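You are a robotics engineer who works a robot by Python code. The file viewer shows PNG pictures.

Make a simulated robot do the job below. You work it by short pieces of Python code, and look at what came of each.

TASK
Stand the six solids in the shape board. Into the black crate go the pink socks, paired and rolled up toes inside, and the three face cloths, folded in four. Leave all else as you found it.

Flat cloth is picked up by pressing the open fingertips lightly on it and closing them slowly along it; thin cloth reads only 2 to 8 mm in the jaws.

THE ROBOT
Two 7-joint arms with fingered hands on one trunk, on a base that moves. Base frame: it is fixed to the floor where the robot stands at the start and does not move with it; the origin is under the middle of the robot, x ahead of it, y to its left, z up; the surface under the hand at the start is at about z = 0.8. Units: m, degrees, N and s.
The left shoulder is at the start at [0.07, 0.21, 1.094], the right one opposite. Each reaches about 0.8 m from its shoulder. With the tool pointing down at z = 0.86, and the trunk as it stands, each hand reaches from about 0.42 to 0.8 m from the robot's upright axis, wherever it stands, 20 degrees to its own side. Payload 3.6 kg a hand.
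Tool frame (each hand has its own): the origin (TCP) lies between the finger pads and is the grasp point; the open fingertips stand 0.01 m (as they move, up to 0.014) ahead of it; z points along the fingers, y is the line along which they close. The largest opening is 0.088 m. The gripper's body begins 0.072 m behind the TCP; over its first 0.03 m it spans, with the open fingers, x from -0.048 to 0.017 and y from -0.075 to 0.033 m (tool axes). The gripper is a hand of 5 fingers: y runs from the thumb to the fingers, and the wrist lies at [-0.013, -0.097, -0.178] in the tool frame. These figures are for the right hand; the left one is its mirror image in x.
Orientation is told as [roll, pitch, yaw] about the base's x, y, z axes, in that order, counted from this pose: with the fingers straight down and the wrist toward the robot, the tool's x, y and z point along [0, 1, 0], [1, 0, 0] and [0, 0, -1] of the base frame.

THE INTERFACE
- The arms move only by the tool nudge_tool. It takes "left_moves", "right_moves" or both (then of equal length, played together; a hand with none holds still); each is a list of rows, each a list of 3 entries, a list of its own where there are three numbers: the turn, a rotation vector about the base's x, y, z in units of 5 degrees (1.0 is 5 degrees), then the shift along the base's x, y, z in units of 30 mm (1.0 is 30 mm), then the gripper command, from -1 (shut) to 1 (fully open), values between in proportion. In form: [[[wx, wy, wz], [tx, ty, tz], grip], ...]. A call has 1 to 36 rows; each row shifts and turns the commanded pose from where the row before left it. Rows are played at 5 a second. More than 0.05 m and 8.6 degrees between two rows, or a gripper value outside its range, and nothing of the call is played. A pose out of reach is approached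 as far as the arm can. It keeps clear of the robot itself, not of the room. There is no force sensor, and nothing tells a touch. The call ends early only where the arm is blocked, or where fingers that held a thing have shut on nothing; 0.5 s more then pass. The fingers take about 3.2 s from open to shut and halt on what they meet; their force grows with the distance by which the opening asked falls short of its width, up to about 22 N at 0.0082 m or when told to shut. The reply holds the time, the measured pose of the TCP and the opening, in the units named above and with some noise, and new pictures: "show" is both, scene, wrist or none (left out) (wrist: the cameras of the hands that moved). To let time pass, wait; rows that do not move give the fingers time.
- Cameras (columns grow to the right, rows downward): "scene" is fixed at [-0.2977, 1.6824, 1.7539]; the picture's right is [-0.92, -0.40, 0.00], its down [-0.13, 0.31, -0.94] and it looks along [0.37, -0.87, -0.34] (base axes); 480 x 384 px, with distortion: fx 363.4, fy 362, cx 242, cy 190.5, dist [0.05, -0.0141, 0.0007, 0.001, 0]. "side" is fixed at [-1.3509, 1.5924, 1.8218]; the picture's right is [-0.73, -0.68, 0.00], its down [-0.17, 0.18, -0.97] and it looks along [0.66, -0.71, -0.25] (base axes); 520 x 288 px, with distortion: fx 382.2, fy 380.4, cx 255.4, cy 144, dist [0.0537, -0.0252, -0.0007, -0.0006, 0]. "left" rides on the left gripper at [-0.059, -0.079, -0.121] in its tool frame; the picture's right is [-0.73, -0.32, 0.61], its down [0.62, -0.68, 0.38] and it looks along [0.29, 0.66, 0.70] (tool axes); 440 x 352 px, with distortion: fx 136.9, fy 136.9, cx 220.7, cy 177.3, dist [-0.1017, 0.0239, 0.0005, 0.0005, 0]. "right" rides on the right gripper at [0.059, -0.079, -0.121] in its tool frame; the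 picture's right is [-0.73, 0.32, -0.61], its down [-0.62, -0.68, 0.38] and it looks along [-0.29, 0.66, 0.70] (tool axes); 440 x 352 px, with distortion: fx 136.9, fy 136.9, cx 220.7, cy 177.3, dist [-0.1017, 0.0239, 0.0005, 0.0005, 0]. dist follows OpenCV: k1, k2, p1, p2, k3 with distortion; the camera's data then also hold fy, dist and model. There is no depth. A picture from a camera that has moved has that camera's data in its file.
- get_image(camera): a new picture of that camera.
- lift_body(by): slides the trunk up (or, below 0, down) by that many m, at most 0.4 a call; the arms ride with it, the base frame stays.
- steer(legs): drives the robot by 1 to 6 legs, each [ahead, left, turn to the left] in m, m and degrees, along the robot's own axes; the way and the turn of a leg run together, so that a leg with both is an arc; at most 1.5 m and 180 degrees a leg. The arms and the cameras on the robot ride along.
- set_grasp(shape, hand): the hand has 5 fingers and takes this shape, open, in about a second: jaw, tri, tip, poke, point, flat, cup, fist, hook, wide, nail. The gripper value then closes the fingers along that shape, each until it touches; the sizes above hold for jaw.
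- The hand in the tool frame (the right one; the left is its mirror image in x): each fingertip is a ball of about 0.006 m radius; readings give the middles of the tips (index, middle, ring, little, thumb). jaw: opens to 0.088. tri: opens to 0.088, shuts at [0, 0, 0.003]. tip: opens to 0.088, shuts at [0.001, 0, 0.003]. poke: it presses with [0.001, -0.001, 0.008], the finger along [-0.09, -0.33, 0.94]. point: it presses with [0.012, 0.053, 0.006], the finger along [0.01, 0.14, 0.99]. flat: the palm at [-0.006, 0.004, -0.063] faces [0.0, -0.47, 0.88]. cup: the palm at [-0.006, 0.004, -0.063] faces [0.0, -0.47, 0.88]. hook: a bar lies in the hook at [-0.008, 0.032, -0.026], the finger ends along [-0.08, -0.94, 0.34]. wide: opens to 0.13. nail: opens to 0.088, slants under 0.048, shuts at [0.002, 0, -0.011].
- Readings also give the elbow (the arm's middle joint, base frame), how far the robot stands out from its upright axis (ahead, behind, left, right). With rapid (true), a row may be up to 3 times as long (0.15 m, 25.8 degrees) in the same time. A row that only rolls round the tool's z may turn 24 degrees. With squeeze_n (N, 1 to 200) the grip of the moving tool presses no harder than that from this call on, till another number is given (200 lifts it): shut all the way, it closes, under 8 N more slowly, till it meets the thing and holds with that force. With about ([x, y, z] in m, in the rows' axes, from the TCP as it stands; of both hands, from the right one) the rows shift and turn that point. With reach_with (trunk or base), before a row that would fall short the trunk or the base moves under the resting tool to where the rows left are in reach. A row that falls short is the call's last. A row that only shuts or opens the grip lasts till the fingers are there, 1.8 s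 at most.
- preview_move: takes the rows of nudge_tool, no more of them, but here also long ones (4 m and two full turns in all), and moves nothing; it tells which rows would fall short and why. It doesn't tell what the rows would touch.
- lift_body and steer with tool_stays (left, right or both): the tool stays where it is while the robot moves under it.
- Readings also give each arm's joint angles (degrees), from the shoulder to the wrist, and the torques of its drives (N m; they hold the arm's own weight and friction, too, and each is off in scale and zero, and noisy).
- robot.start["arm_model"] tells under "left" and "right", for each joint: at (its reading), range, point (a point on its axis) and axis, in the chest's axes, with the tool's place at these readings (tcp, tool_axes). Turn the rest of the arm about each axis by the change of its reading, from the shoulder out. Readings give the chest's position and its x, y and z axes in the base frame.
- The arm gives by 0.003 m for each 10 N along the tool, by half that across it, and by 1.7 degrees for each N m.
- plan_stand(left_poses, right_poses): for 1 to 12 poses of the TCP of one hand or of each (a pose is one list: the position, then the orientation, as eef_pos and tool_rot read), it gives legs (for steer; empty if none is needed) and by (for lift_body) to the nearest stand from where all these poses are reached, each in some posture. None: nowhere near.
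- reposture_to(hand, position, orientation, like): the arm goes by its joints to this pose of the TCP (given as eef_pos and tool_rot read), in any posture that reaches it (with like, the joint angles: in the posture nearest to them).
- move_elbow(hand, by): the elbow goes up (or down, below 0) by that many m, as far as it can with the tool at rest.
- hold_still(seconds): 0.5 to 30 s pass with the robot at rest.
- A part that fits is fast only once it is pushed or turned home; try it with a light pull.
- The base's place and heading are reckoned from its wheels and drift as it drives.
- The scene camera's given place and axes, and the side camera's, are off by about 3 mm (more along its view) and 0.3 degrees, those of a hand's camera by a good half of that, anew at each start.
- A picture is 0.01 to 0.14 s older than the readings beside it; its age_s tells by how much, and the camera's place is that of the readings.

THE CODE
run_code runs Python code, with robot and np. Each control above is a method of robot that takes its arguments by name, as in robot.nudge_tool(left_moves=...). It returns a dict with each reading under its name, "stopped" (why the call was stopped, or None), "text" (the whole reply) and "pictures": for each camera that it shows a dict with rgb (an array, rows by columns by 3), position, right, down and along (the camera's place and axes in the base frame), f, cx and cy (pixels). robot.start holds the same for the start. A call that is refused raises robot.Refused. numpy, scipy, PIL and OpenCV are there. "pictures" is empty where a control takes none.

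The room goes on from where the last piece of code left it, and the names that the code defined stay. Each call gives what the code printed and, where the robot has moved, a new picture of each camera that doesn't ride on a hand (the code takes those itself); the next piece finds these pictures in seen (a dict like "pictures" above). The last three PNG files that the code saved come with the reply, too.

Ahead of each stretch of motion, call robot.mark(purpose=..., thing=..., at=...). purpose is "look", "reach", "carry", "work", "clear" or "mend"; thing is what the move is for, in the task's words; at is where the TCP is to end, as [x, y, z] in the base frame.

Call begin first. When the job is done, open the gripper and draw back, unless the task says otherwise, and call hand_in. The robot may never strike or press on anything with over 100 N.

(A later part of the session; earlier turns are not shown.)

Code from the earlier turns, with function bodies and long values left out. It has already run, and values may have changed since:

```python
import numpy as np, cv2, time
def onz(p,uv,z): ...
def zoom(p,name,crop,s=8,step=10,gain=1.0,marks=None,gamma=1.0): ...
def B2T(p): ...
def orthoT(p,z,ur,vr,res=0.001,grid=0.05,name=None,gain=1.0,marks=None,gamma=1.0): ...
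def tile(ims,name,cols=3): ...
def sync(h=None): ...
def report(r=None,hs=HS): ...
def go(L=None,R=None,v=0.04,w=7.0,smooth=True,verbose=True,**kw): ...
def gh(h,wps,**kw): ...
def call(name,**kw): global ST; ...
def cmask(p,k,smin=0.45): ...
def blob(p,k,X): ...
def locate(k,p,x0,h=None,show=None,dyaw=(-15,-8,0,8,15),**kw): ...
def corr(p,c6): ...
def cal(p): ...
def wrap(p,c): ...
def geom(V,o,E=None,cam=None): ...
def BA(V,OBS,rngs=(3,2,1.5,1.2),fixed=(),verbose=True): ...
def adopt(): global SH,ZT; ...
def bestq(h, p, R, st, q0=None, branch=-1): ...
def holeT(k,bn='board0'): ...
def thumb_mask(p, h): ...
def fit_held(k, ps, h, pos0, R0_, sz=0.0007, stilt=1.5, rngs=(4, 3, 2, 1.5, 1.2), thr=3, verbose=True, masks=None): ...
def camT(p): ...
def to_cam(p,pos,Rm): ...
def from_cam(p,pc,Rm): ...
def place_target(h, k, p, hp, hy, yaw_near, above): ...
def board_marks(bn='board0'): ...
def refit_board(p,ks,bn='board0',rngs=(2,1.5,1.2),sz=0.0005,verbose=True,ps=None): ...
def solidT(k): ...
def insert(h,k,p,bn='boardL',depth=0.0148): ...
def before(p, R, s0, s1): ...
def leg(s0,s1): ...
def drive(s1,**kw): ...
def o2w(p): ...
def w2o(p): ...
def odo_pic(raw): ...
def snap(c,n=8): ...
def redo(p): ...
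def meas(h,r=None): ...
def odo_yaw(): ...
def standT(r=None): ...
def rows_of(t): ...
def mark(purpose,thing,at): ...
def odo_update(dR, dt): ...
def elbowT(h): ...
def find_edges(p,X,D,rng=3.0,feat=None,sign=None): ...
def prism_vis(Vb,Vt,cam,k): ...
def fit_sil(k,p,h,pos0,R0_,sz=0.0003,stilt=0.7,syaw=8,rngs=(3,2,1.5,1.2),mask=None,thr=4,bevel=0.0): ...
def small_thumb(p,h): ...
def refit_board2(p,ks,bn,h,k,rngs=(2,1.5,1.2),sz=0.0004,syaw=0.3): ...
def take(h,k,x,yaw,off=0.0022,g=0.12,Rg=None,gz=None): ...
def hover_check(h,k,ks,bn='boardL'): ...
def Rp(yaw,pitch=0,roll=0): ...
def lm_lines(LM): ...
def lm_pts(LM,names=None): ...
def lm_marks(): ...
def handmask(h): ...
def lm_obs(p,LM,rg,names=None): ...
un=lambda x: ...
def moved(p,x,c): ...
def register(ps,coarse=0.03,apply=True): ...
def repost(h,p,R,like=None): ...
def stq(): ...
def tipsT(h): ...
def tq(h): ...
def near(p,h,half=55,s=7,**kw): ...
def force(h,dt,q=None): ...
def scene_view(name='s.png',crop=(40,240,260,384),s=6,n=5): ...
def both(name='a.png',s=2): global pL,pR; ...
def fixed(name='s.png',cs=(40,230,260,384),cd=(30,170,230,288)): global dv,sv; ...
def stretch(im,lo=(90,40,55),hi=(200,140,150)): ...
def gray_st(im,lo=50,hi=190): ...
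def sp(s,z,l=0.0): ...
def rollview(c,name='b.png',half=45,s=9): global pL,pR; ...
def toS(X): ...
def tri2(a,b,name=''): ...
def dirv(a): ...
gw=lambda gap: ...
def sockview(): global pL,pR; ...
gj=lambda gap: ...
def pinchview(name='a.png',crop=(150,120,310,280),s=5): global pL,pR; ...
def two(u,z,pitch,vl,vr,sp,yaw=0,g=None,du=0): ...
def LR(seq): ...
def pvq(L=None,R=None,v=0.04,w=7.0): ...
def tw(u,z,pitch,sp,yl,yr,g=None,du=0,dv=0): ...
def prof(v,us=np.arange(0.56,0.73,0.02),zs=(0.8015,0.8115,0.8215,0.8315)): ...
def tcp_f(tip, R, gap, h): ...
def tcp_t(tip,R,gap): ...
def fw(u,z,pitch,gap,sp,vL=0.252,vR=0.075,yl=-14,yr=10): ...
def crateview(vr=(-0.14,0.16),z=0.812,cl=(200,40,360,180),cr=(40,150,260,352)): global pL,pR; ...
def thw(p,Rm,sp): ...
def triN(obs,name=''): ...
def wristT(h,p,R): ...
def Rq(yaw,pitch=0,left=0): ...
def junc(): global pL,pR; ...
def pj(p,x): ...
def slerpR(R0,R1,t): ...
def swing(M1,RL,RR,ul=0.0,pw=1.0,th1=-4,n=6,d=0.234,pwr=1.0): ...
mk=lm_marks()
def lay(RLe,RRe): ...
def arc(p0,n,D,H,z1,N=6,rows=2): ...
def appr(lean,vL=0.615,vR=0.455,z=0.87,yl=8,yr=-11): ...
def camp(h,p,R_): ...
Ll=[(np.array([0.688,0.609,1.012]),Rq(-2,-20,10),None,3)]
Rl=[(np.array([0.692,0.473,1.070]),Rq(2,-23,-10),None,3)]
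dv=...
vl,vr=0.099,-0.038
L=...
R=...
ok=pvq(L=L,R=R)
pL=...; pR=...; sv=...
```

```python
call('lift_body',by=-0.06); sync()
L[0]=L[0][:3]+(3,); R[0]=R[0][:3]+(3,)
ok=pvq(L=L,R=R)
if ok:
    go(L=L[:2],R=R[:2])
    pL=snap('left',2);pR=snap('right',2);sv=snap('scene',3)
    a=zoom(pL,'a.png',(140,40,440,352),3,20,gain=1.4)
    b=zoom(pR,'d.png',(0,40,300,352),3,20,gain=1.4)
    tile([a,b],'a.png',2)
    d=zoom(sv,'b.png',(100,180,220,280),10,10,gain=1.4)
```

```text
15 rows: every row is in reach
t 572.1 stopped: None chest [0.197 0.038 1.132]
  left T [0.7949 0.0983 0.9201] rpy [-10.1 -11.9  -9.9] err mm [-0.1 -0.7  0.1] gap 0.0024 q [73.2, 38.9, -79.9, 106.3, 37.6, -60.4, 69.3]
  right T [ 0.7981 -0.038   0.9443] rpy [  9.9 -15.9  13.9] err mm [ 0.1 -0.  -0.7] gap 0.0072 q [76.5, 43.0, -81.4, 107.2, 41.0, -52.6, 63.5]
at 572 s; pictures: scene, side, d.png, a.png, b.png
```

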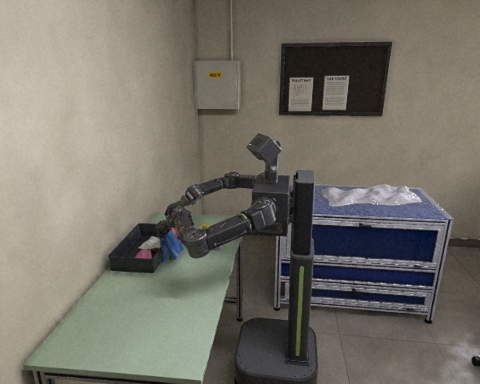

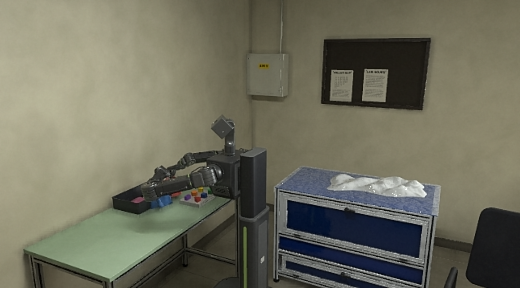

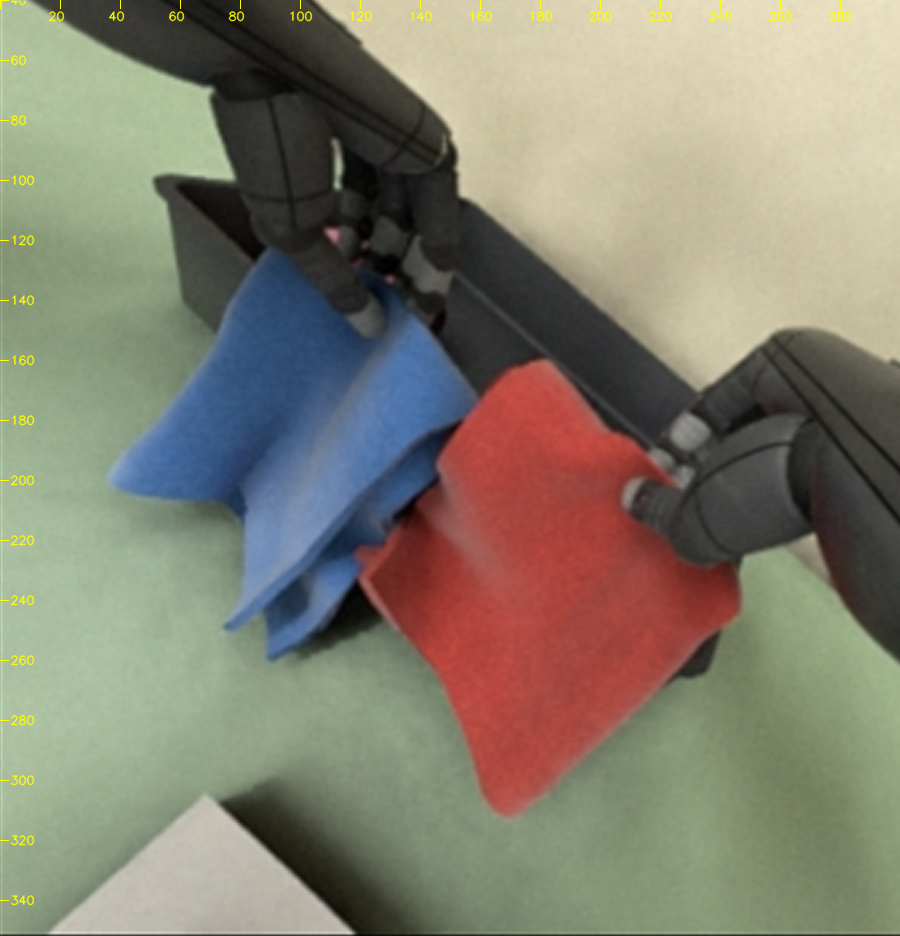

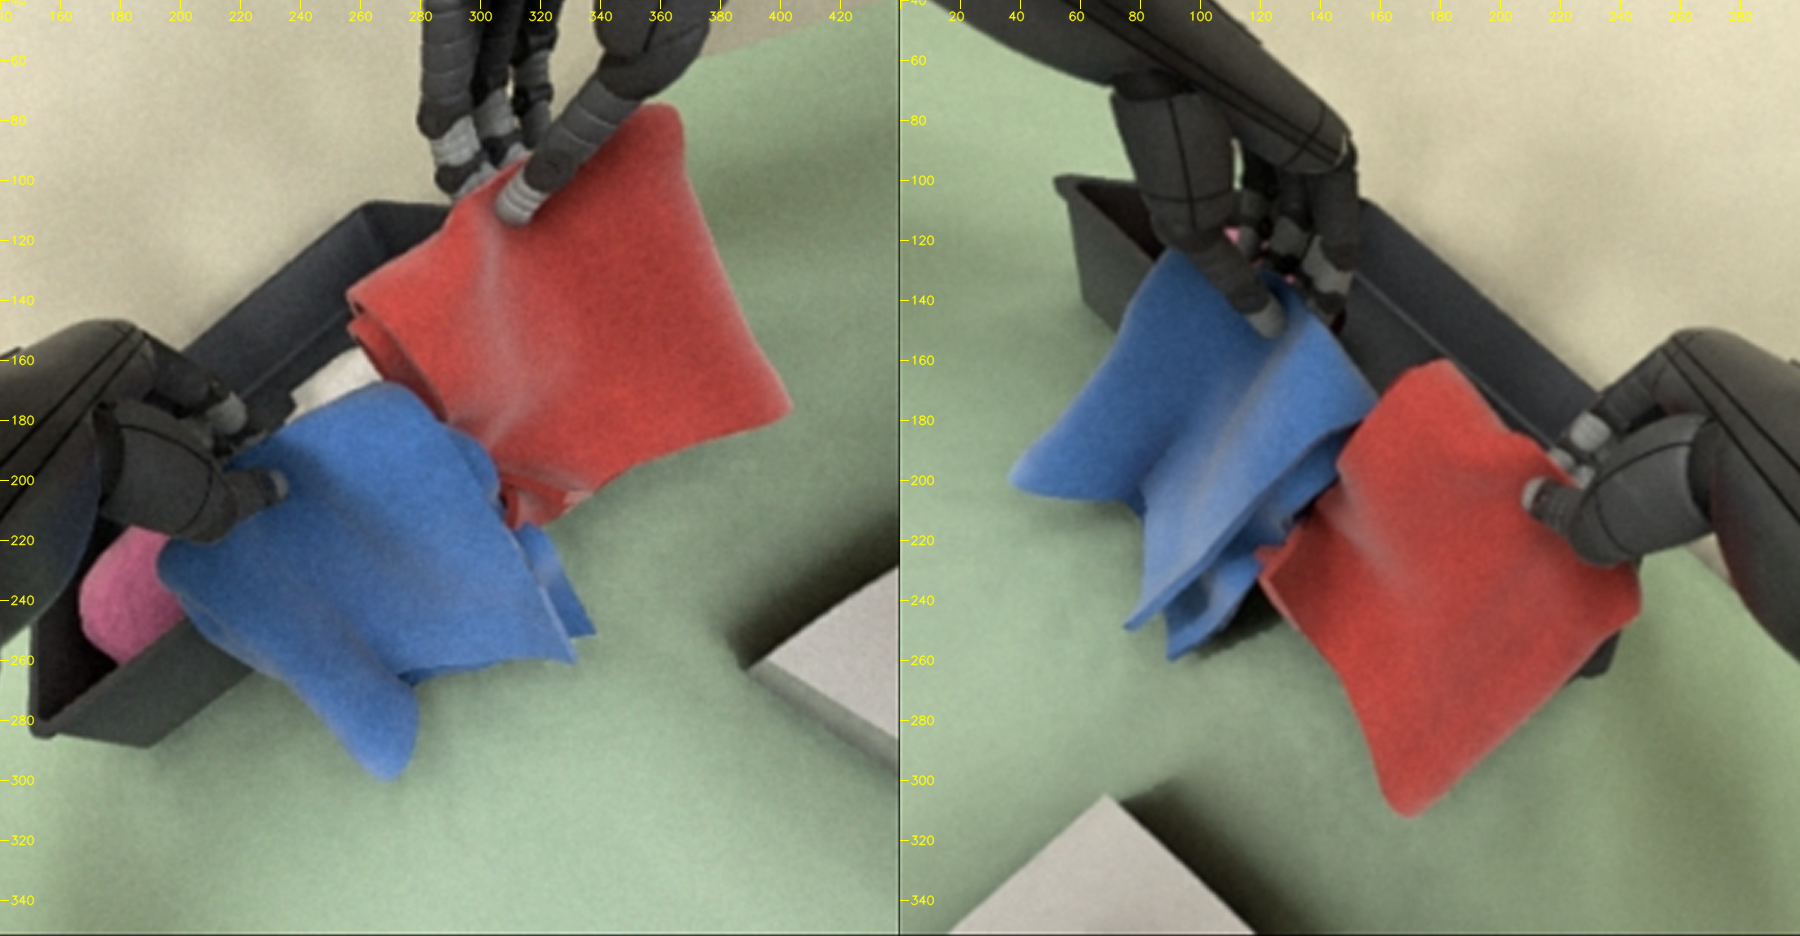

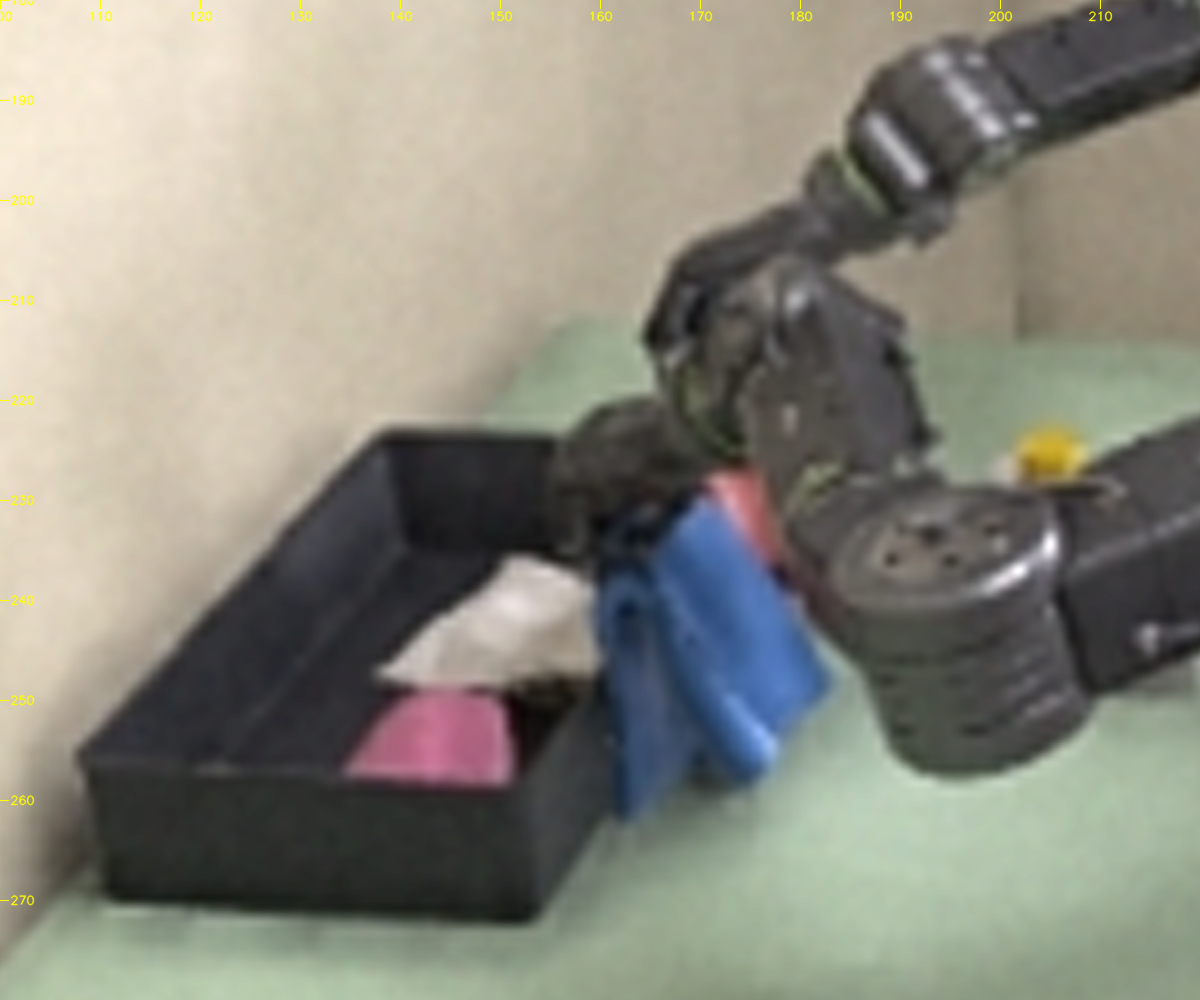

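```python
go(L=L[2:],R=R[2:])
pL=snap('left',4);pR=snap('right',4);sv=snap('scene',4);dv=snap('side',4)
a=zoom(pL,'a.png',(140,40,440,352),3,20,gain=1.4)
b=zoom(pR,'d.png',(0,40,300,352),3,20,gain=1.4)
tile([a,b],'a.png',2)
d=zoom(sv,'b.png',(100,190,200,280),10,10,gain=1.4)
e=zoom(dv,'c.png',(100,160,190,225),10,10,gain=1.4)
tile([d,e],'b.png',2)
d=orthoT(pL,0.835,(0.76,1.04),(-0.14,0.28),0.0005,0.02,'c.png',gain=1.4)
e=orthoT(pR,0.835,(0.76,1.04),(-0.14,0.28),0.0005,0.02,'c.png',gain=1.4)
tile([d,e],'c.png',2)
```

```text
t 575.7 stopped: None chest [0.198 0.038 1.132]
  left T [0.9234 0.0985 0.856 ] rpy [ -9.8  -4.  -10. ] err mm [ 0.4 -0.5 -0. ] gap 0.0024 q [74.7, 17.4, -81.0, 54.6, 60.4, -45.0, 37.5]
  right T [ 0.9783 -0.0375  0.8575] rpy [ 10.  -22.1  13.7] err mm [ 0.3  0.5 -0.5] gap 0.0072 q [73.9, 13.3, -86.3, 39.3, 72.6, -18.0, 19.0]
at 576 s; pictures: scene, side, a.png, b.png, c.png
```

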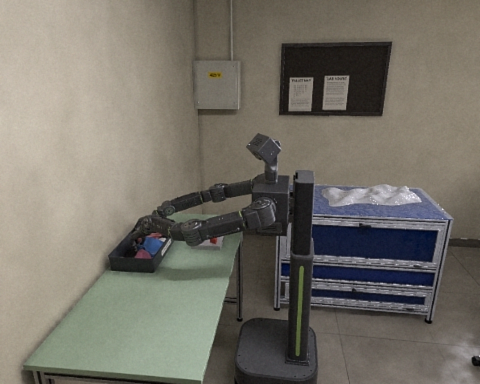

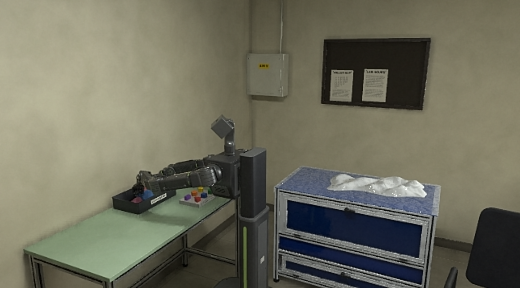

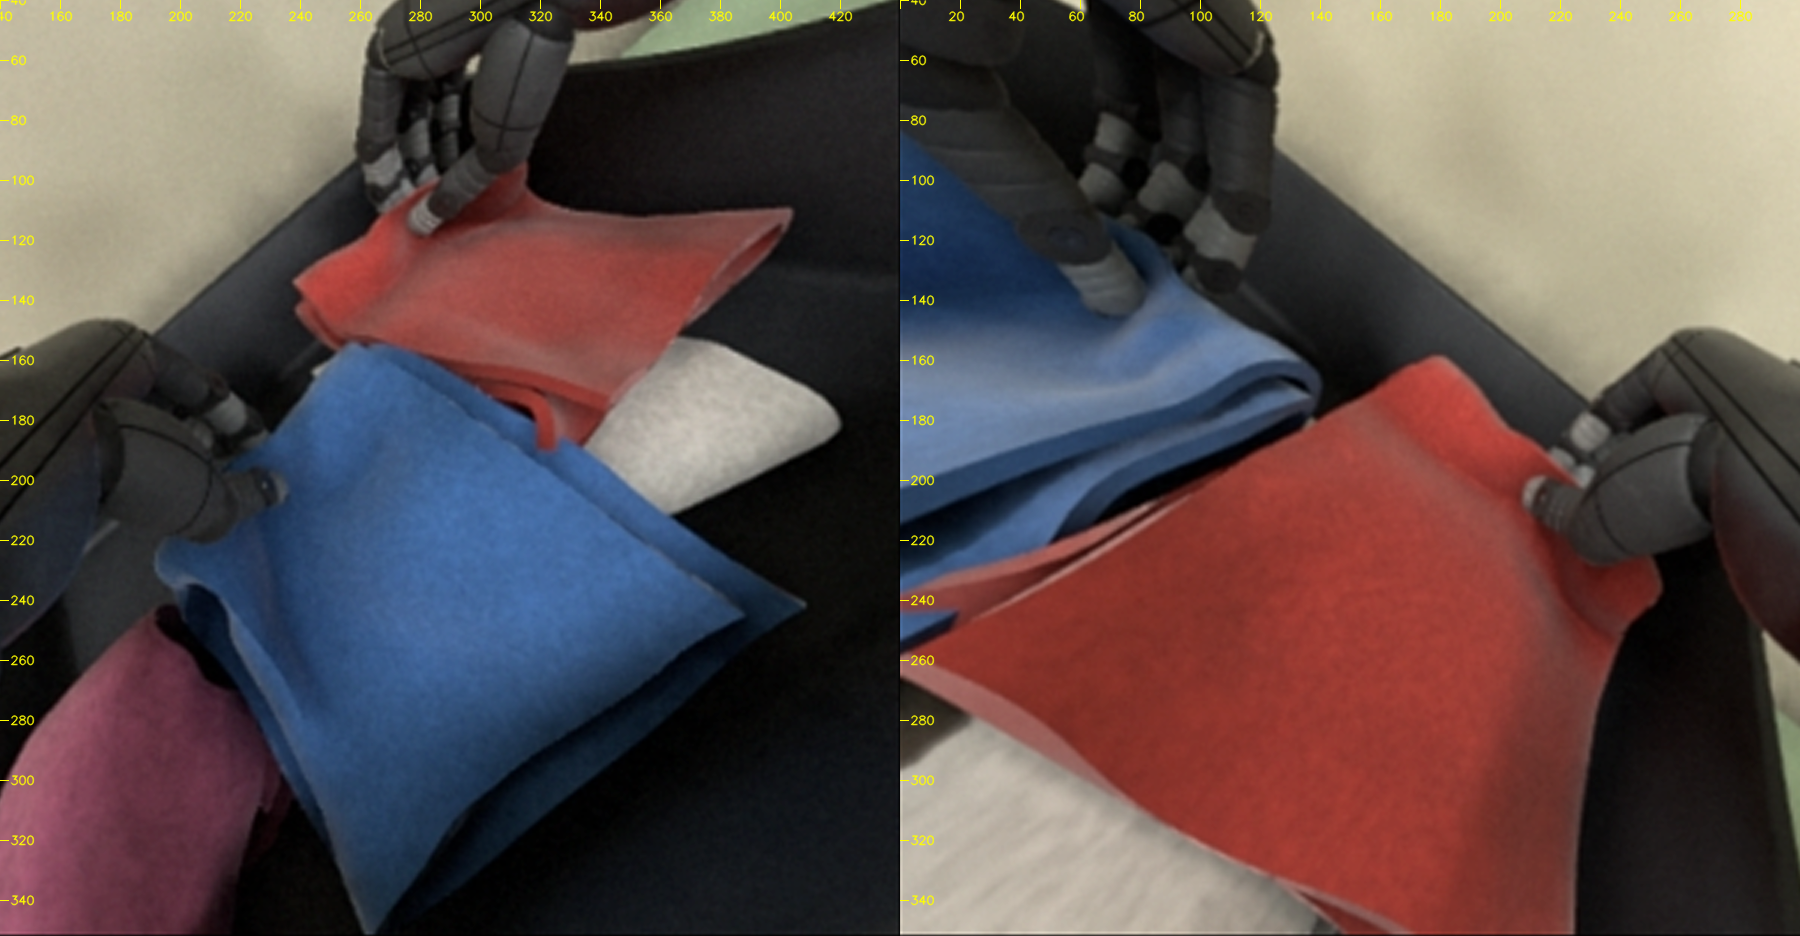

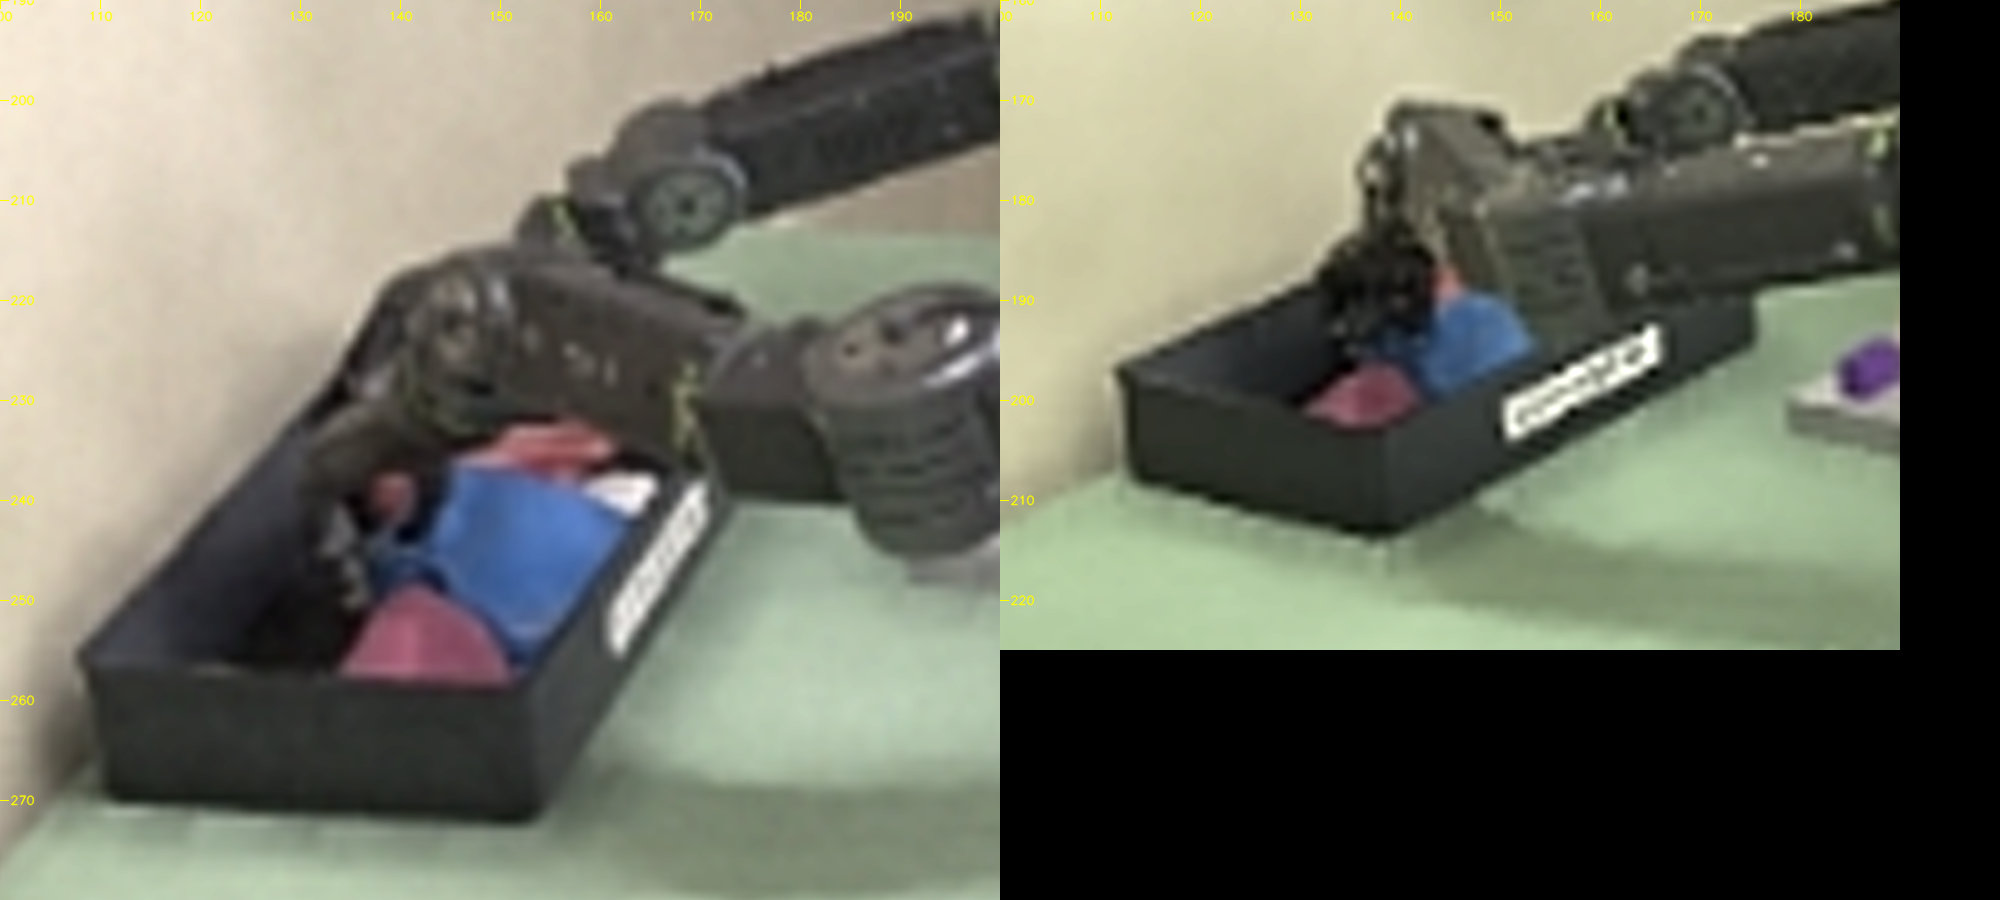

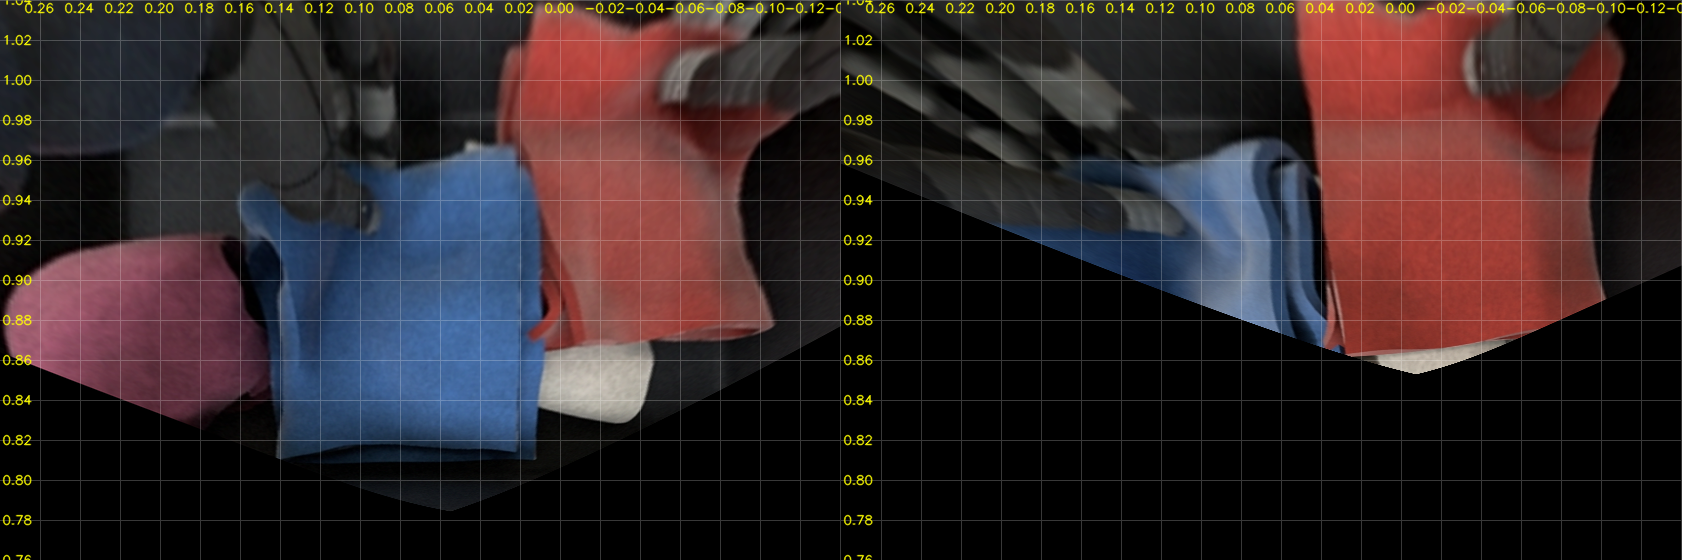

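```python
pL=snap('left',12);pR=snap('right',12)
a=zoom(pL,'a.png',(170,190,440,352),6,20,gain=2.2,gamma=0.6)
b=zoom(pL,'b.png',(225,85,430,225),8,20,gain=1.6,gamma=0.7)
c=zoom(pR,'c.png',(0,140,280,352),5,20,gain=1.8,gamma=0.6)
```

```text
at 576 s; pictures: a.png, b.png, c.png
```

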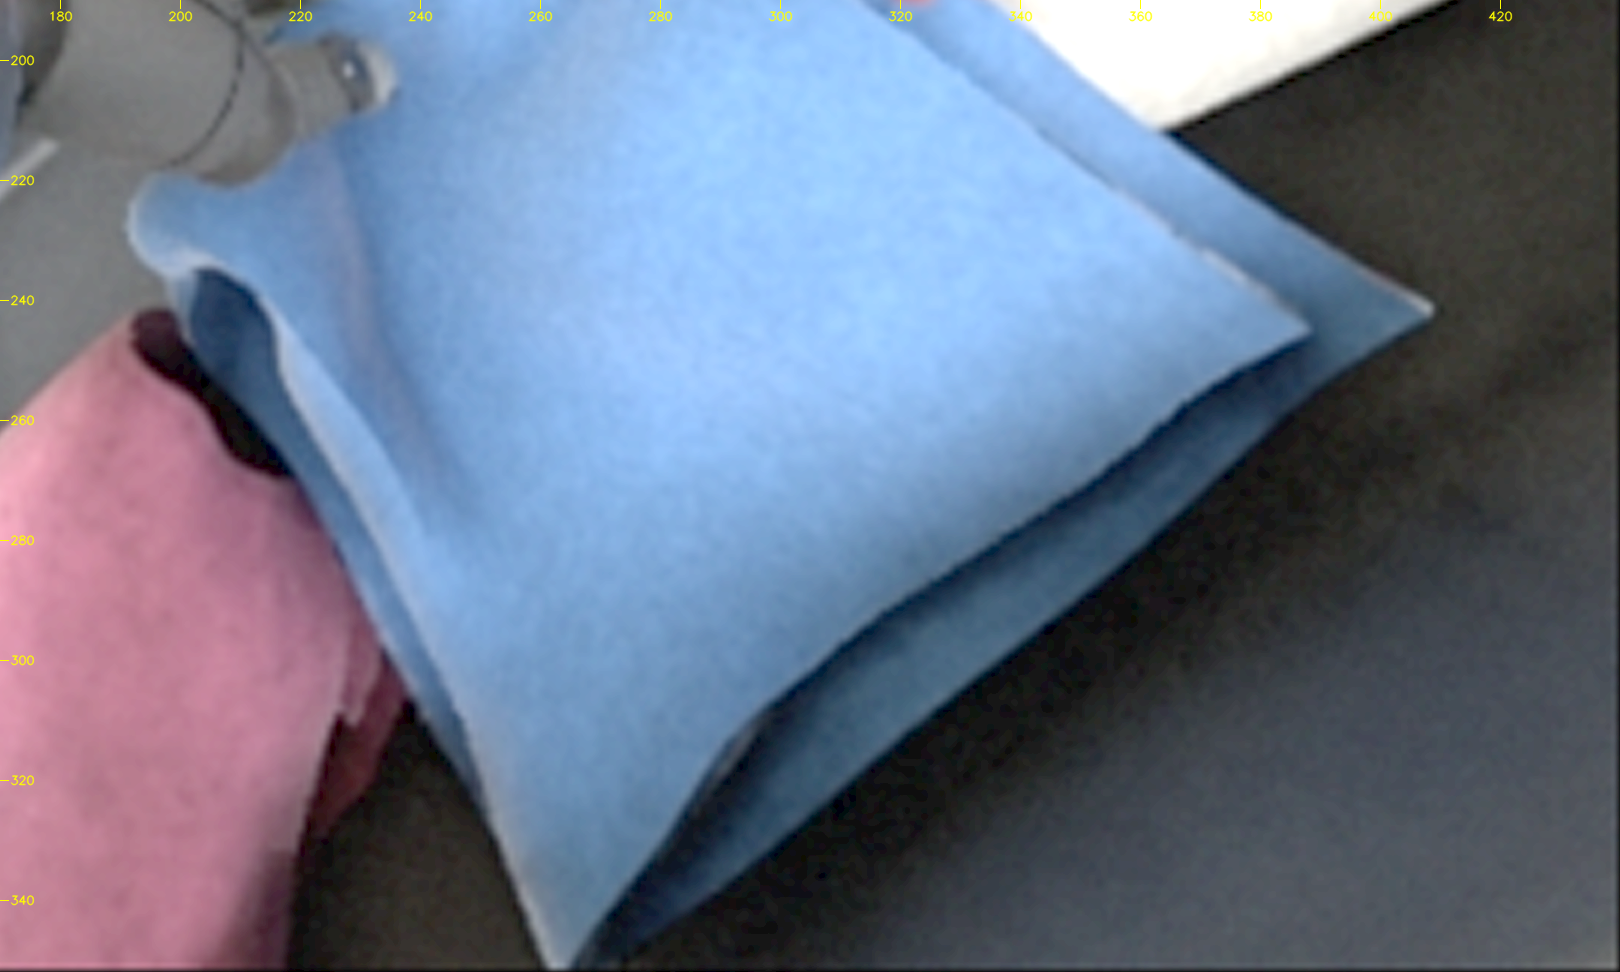

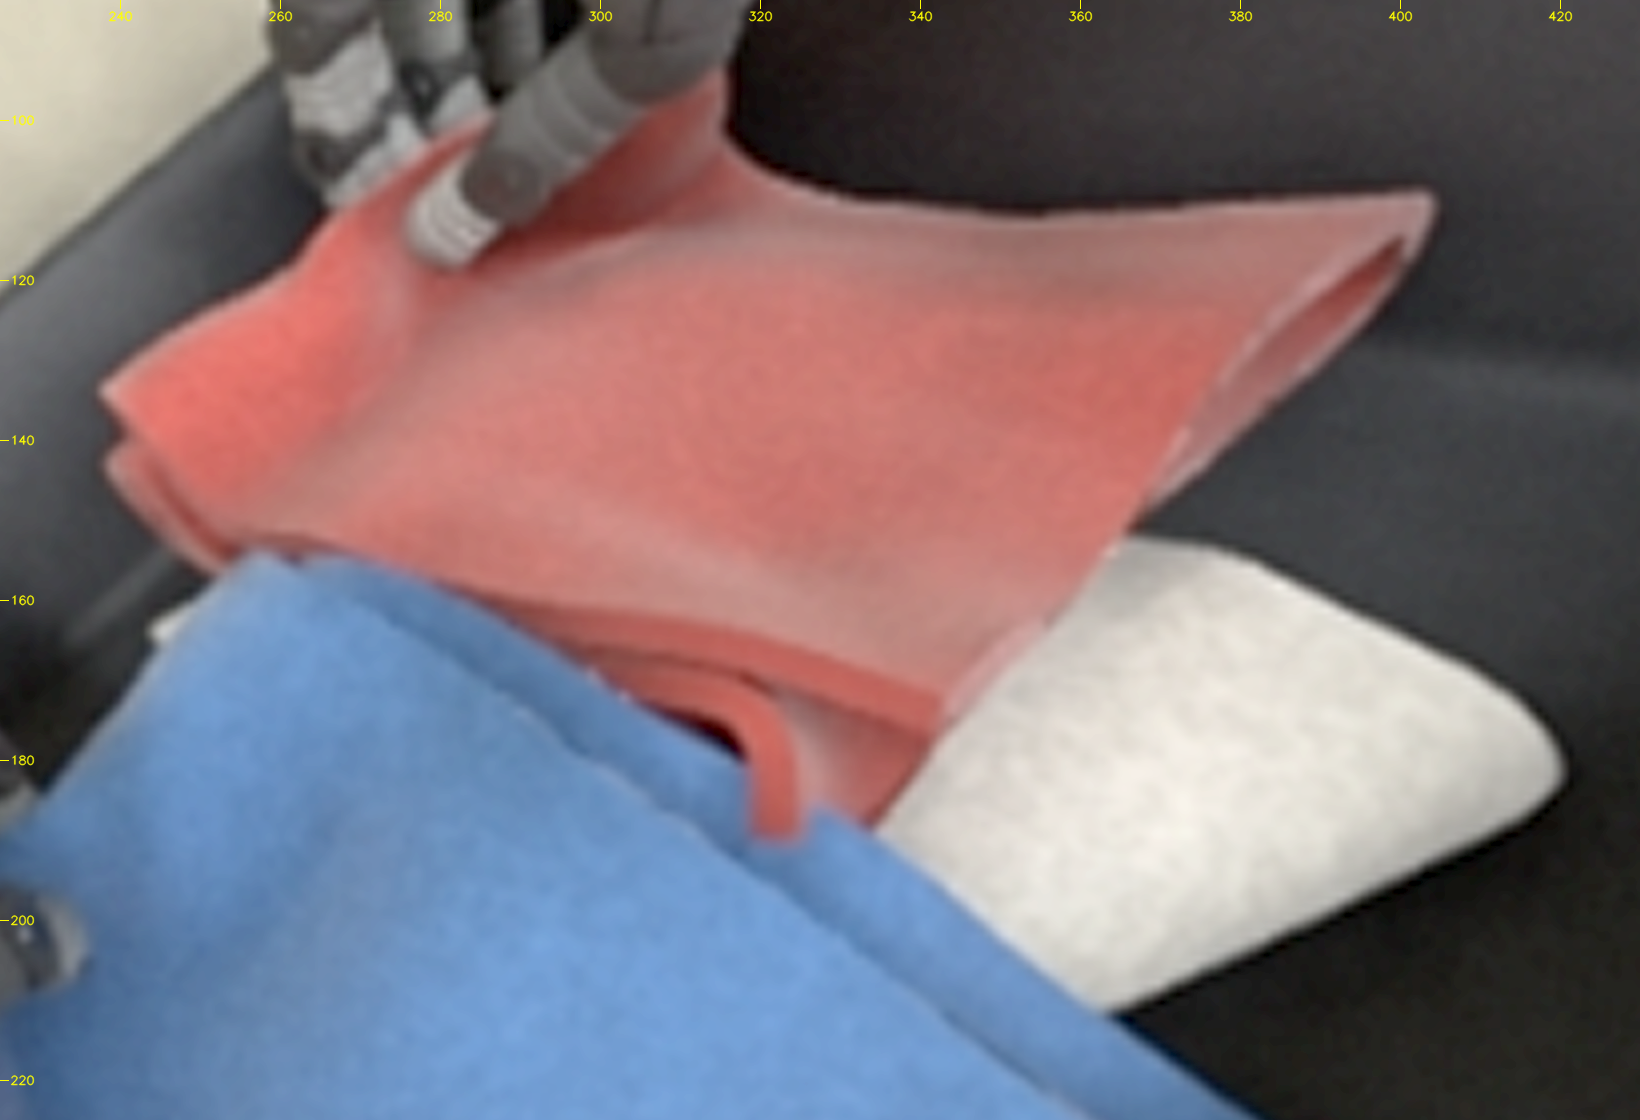

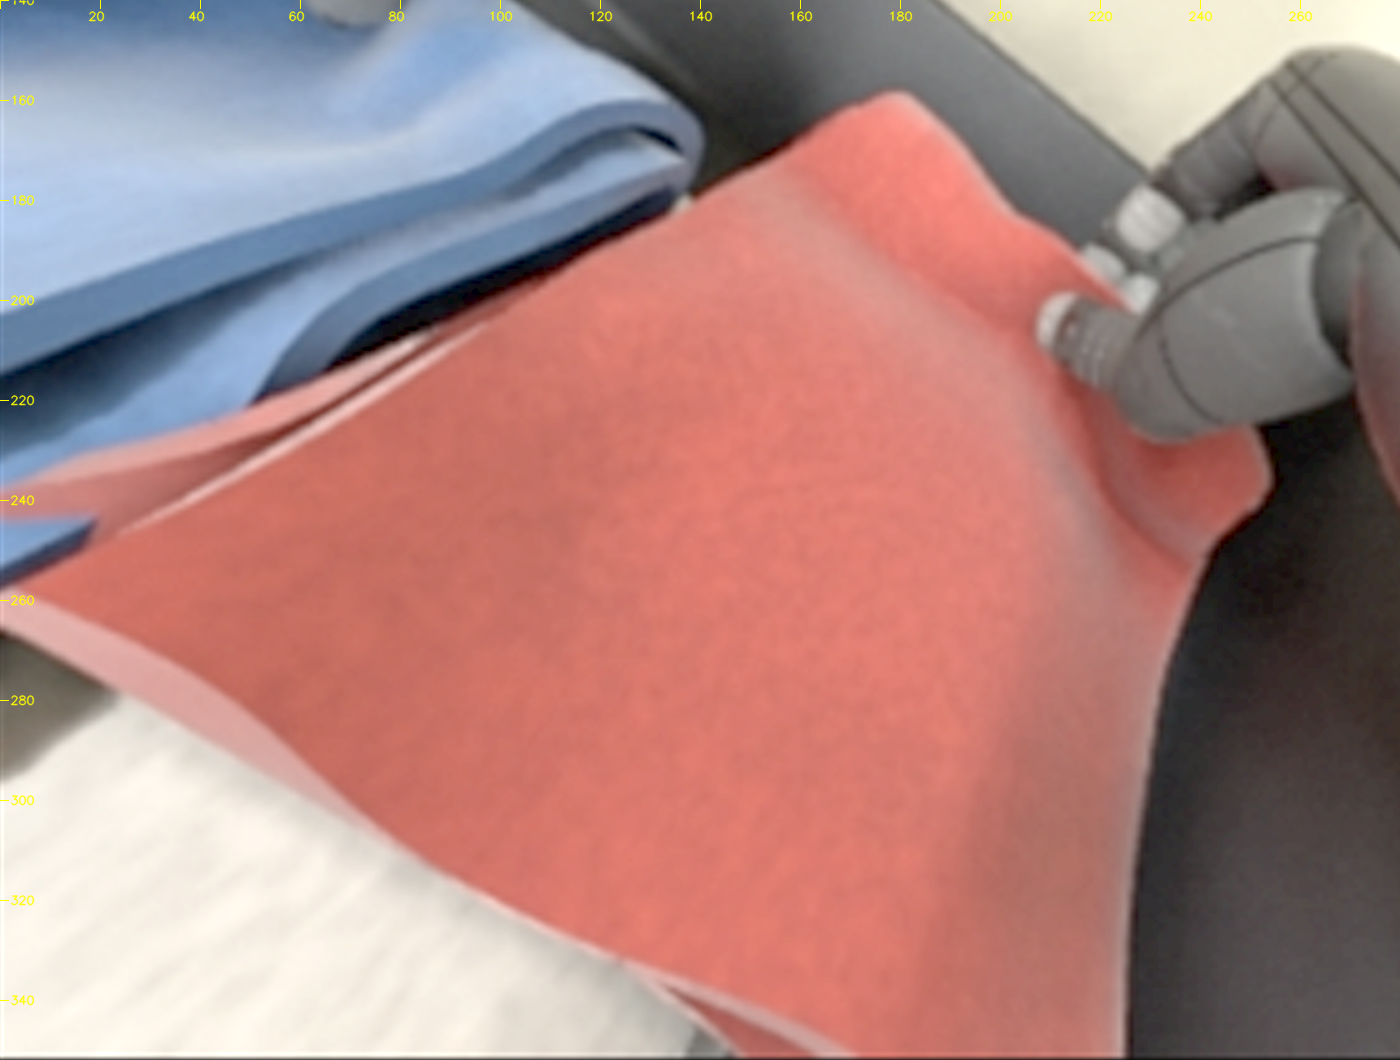

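```python
def onv(p,uv,v):
    a=B2T(onz(p,np.array(uv,float),0.80)); c=B2T(p['position'])
    t=(v-c[1])/(a[1]-c[1]); return c+t*(a-c)
for uv in [(258.5,86),(260.5,98),(266,110),(262,60),(265,50)]:
    print(uv,onv(pL,uv,-0.028).round(4))
print(tipsT('right').round(4))
# far rim as seen by both cameras
for uv in [(200,147),(230,121),(258,95)]: print('L rim',B2T(onz(pL,np.array(uv,float),0.8792)).round(4))
for uv in [(130,93),(170,124),(225,168)]: print('R rim',B2T(onz(pR,np.array(uv,float),0.8792)).round(4))
triN([(pL,(238,133.5)),(pR,(180,158))],'red ridge inner')
triN([(pL,(343,175)),(pR,(0,259))],'red A')
triN([(pL,(257,154)),(pR,(130,160))],'blue ridge inner')
triN([(pL,(403,110)),(sv,(161,234.5))],'red outer near corner')
```

```text
(258.5, 86) [ 0.9899 -0.028   0.9028]
(260.5, 98) [ 0.9945 -0.028   0.8851]
(266, 110) [ 0.9912 -0.028   0.8662]
(262, 60) [ 0.9692 -0.028   0.9323]
(265, 50) [ 0.961  -0.028   0.9405]
[[ 0.9913 -0.0337  0.8587]
 [ 0.9913 -0.0443  0.8574]
 [ 0.9899 -0.0579  0.855 ]
 [ 0.9907 -0.0722  0.8633]
 [ 0.976  -0.0359  0.8574]]
L rim [1.0113 0.0794 0.8792]
L rim [1.0111 0.0207 0.8792]
L rim [ 1.0168 -0.0397  0.8792]
R rim [1.0202 0.1637 0.8792]
R rim [1.0249 0.0824 0.8792]
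R rim [ 1.0282 -0.0189  0.8792]
red ridge inner [0.9872 0.027  0.8693] [[0.1, 0.1], [0.1, -0.1]]
red A [0.8595 0.0102 0.8682] [[-0.4, -0.2], [-2.2, 1.2]]
blue ridge inner [0.9289 0.0379 0.873 ] [[0.6, 0.7], [1.0, -0.8]]
red outer near corner [ 0.8918 -0.1416  0.8025] [[-8.3, 2.5], [0.9, -0.5]]
at 576 s; pictures: none, as the robot has not moved
```

```python
pl=np.array([0.930,vl,0.842]); pr=np.array([0.985,vr,0.840])
RLe=Rq(-5,0,8); RRe=Rq(8,-18,-8)
L=[(pl,RLe,None,3),(pl+[0.003,0,0.001],None,gj(0.026),3),(pl+[0.003,0,0.030],None,gj(0.03),3),(np.array([0.885,0.135,0.945]),Rq(-10,-8,8),gj(0.04),4)]
R=[(pr,RRe,None,3),(pr+[-0.005,0,0.002],None,gj(0.024),3),(pr+[-0.012,0,0.034],None,gj(0.026),3),(np.array([0.915,-0.065,0.950]),Rq(12,-14,-8),gj(0.04),4)]
if pvq(L=L,R=R):
    go(L=L[:1],R=R[:1])
    mark('clear','red and blue face cloths',L[-1][0])
    go(L=L[1:],R=R[1:],smooth=False)
    pL=snap('left');pR=snap('right');sv=snap('scene');dv=snap('side')
    a=zoom(pL,'a.png',(140,100,440,352),3,20,gain=1.6,gamma=0.8)
    b=zoom(pR,'d.png',(0,100,300,352),3,20,gain=1.6,gamma=0.8)
    tile([a,b],'a.png',2)
    d=zoom(sv,'b.png',(100,200,190,280),10,10,gain=1.4)
    e=zoom(dv,'c.png',(100,160,190,225),10,10,gain=1.4)
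    tile([d,e],'b.png',2)
    d=orthoT(pL,0.84,(0.76,1.04),(-0.14,0.28),0.0005,0.02,'c.png',gain=1.5)
    e=orthoT(pR,0.84,(0.76,1.04),(-0.14,0.28),0.0005,0.02,'c.png',gain=1.5)
    tile([d,e],'c.png',2)
```

```text
13 rows: every row is in reach
t 577.3 stopped: None chest [0.198 0.038 1.132]
  left T [0.9303 0.0987 0.8421] rpy [-8.1  0.  -5.2] err mm [ 0.3 -0.3  0.1] gap 0.0024 q [75.2, 11.4, -81.4, 44.6, 61.0, -48.1, 37.7]
  right T [ 0.9854 -0.038   0.8394] rpy [  8.1 -17.9   8. ] err mm [ 0.4 -0.  -0.6] gap 0.0056 q [74.2, 5.8, -87.6, 27.8, 68.6, -21.6, 24.9]
t 580.7 stopped: None chest [0.198 0.038 1.132]
  left T [0.8847 0.1345 0.9451] rpy [ -8.   -7.8 -10.1] err mm [-0.3 -0.5  0.1] gap 0.0392 q [81.3, 32.5, -80.8, 80.7, 56.5, -54.4, 48.1]
  right T [ 0.9143 -0.0649  0.9503] rpy [  8.  -13.9  12. ] err mm [-0.7  0.1  0.3] gap 0.0392 q [86.1, 30.6, -89.7, 73.4, 61.0, -40.9, 44.2]
at 581 s; pictures: scene, side, a.png, b.png, c.png
```

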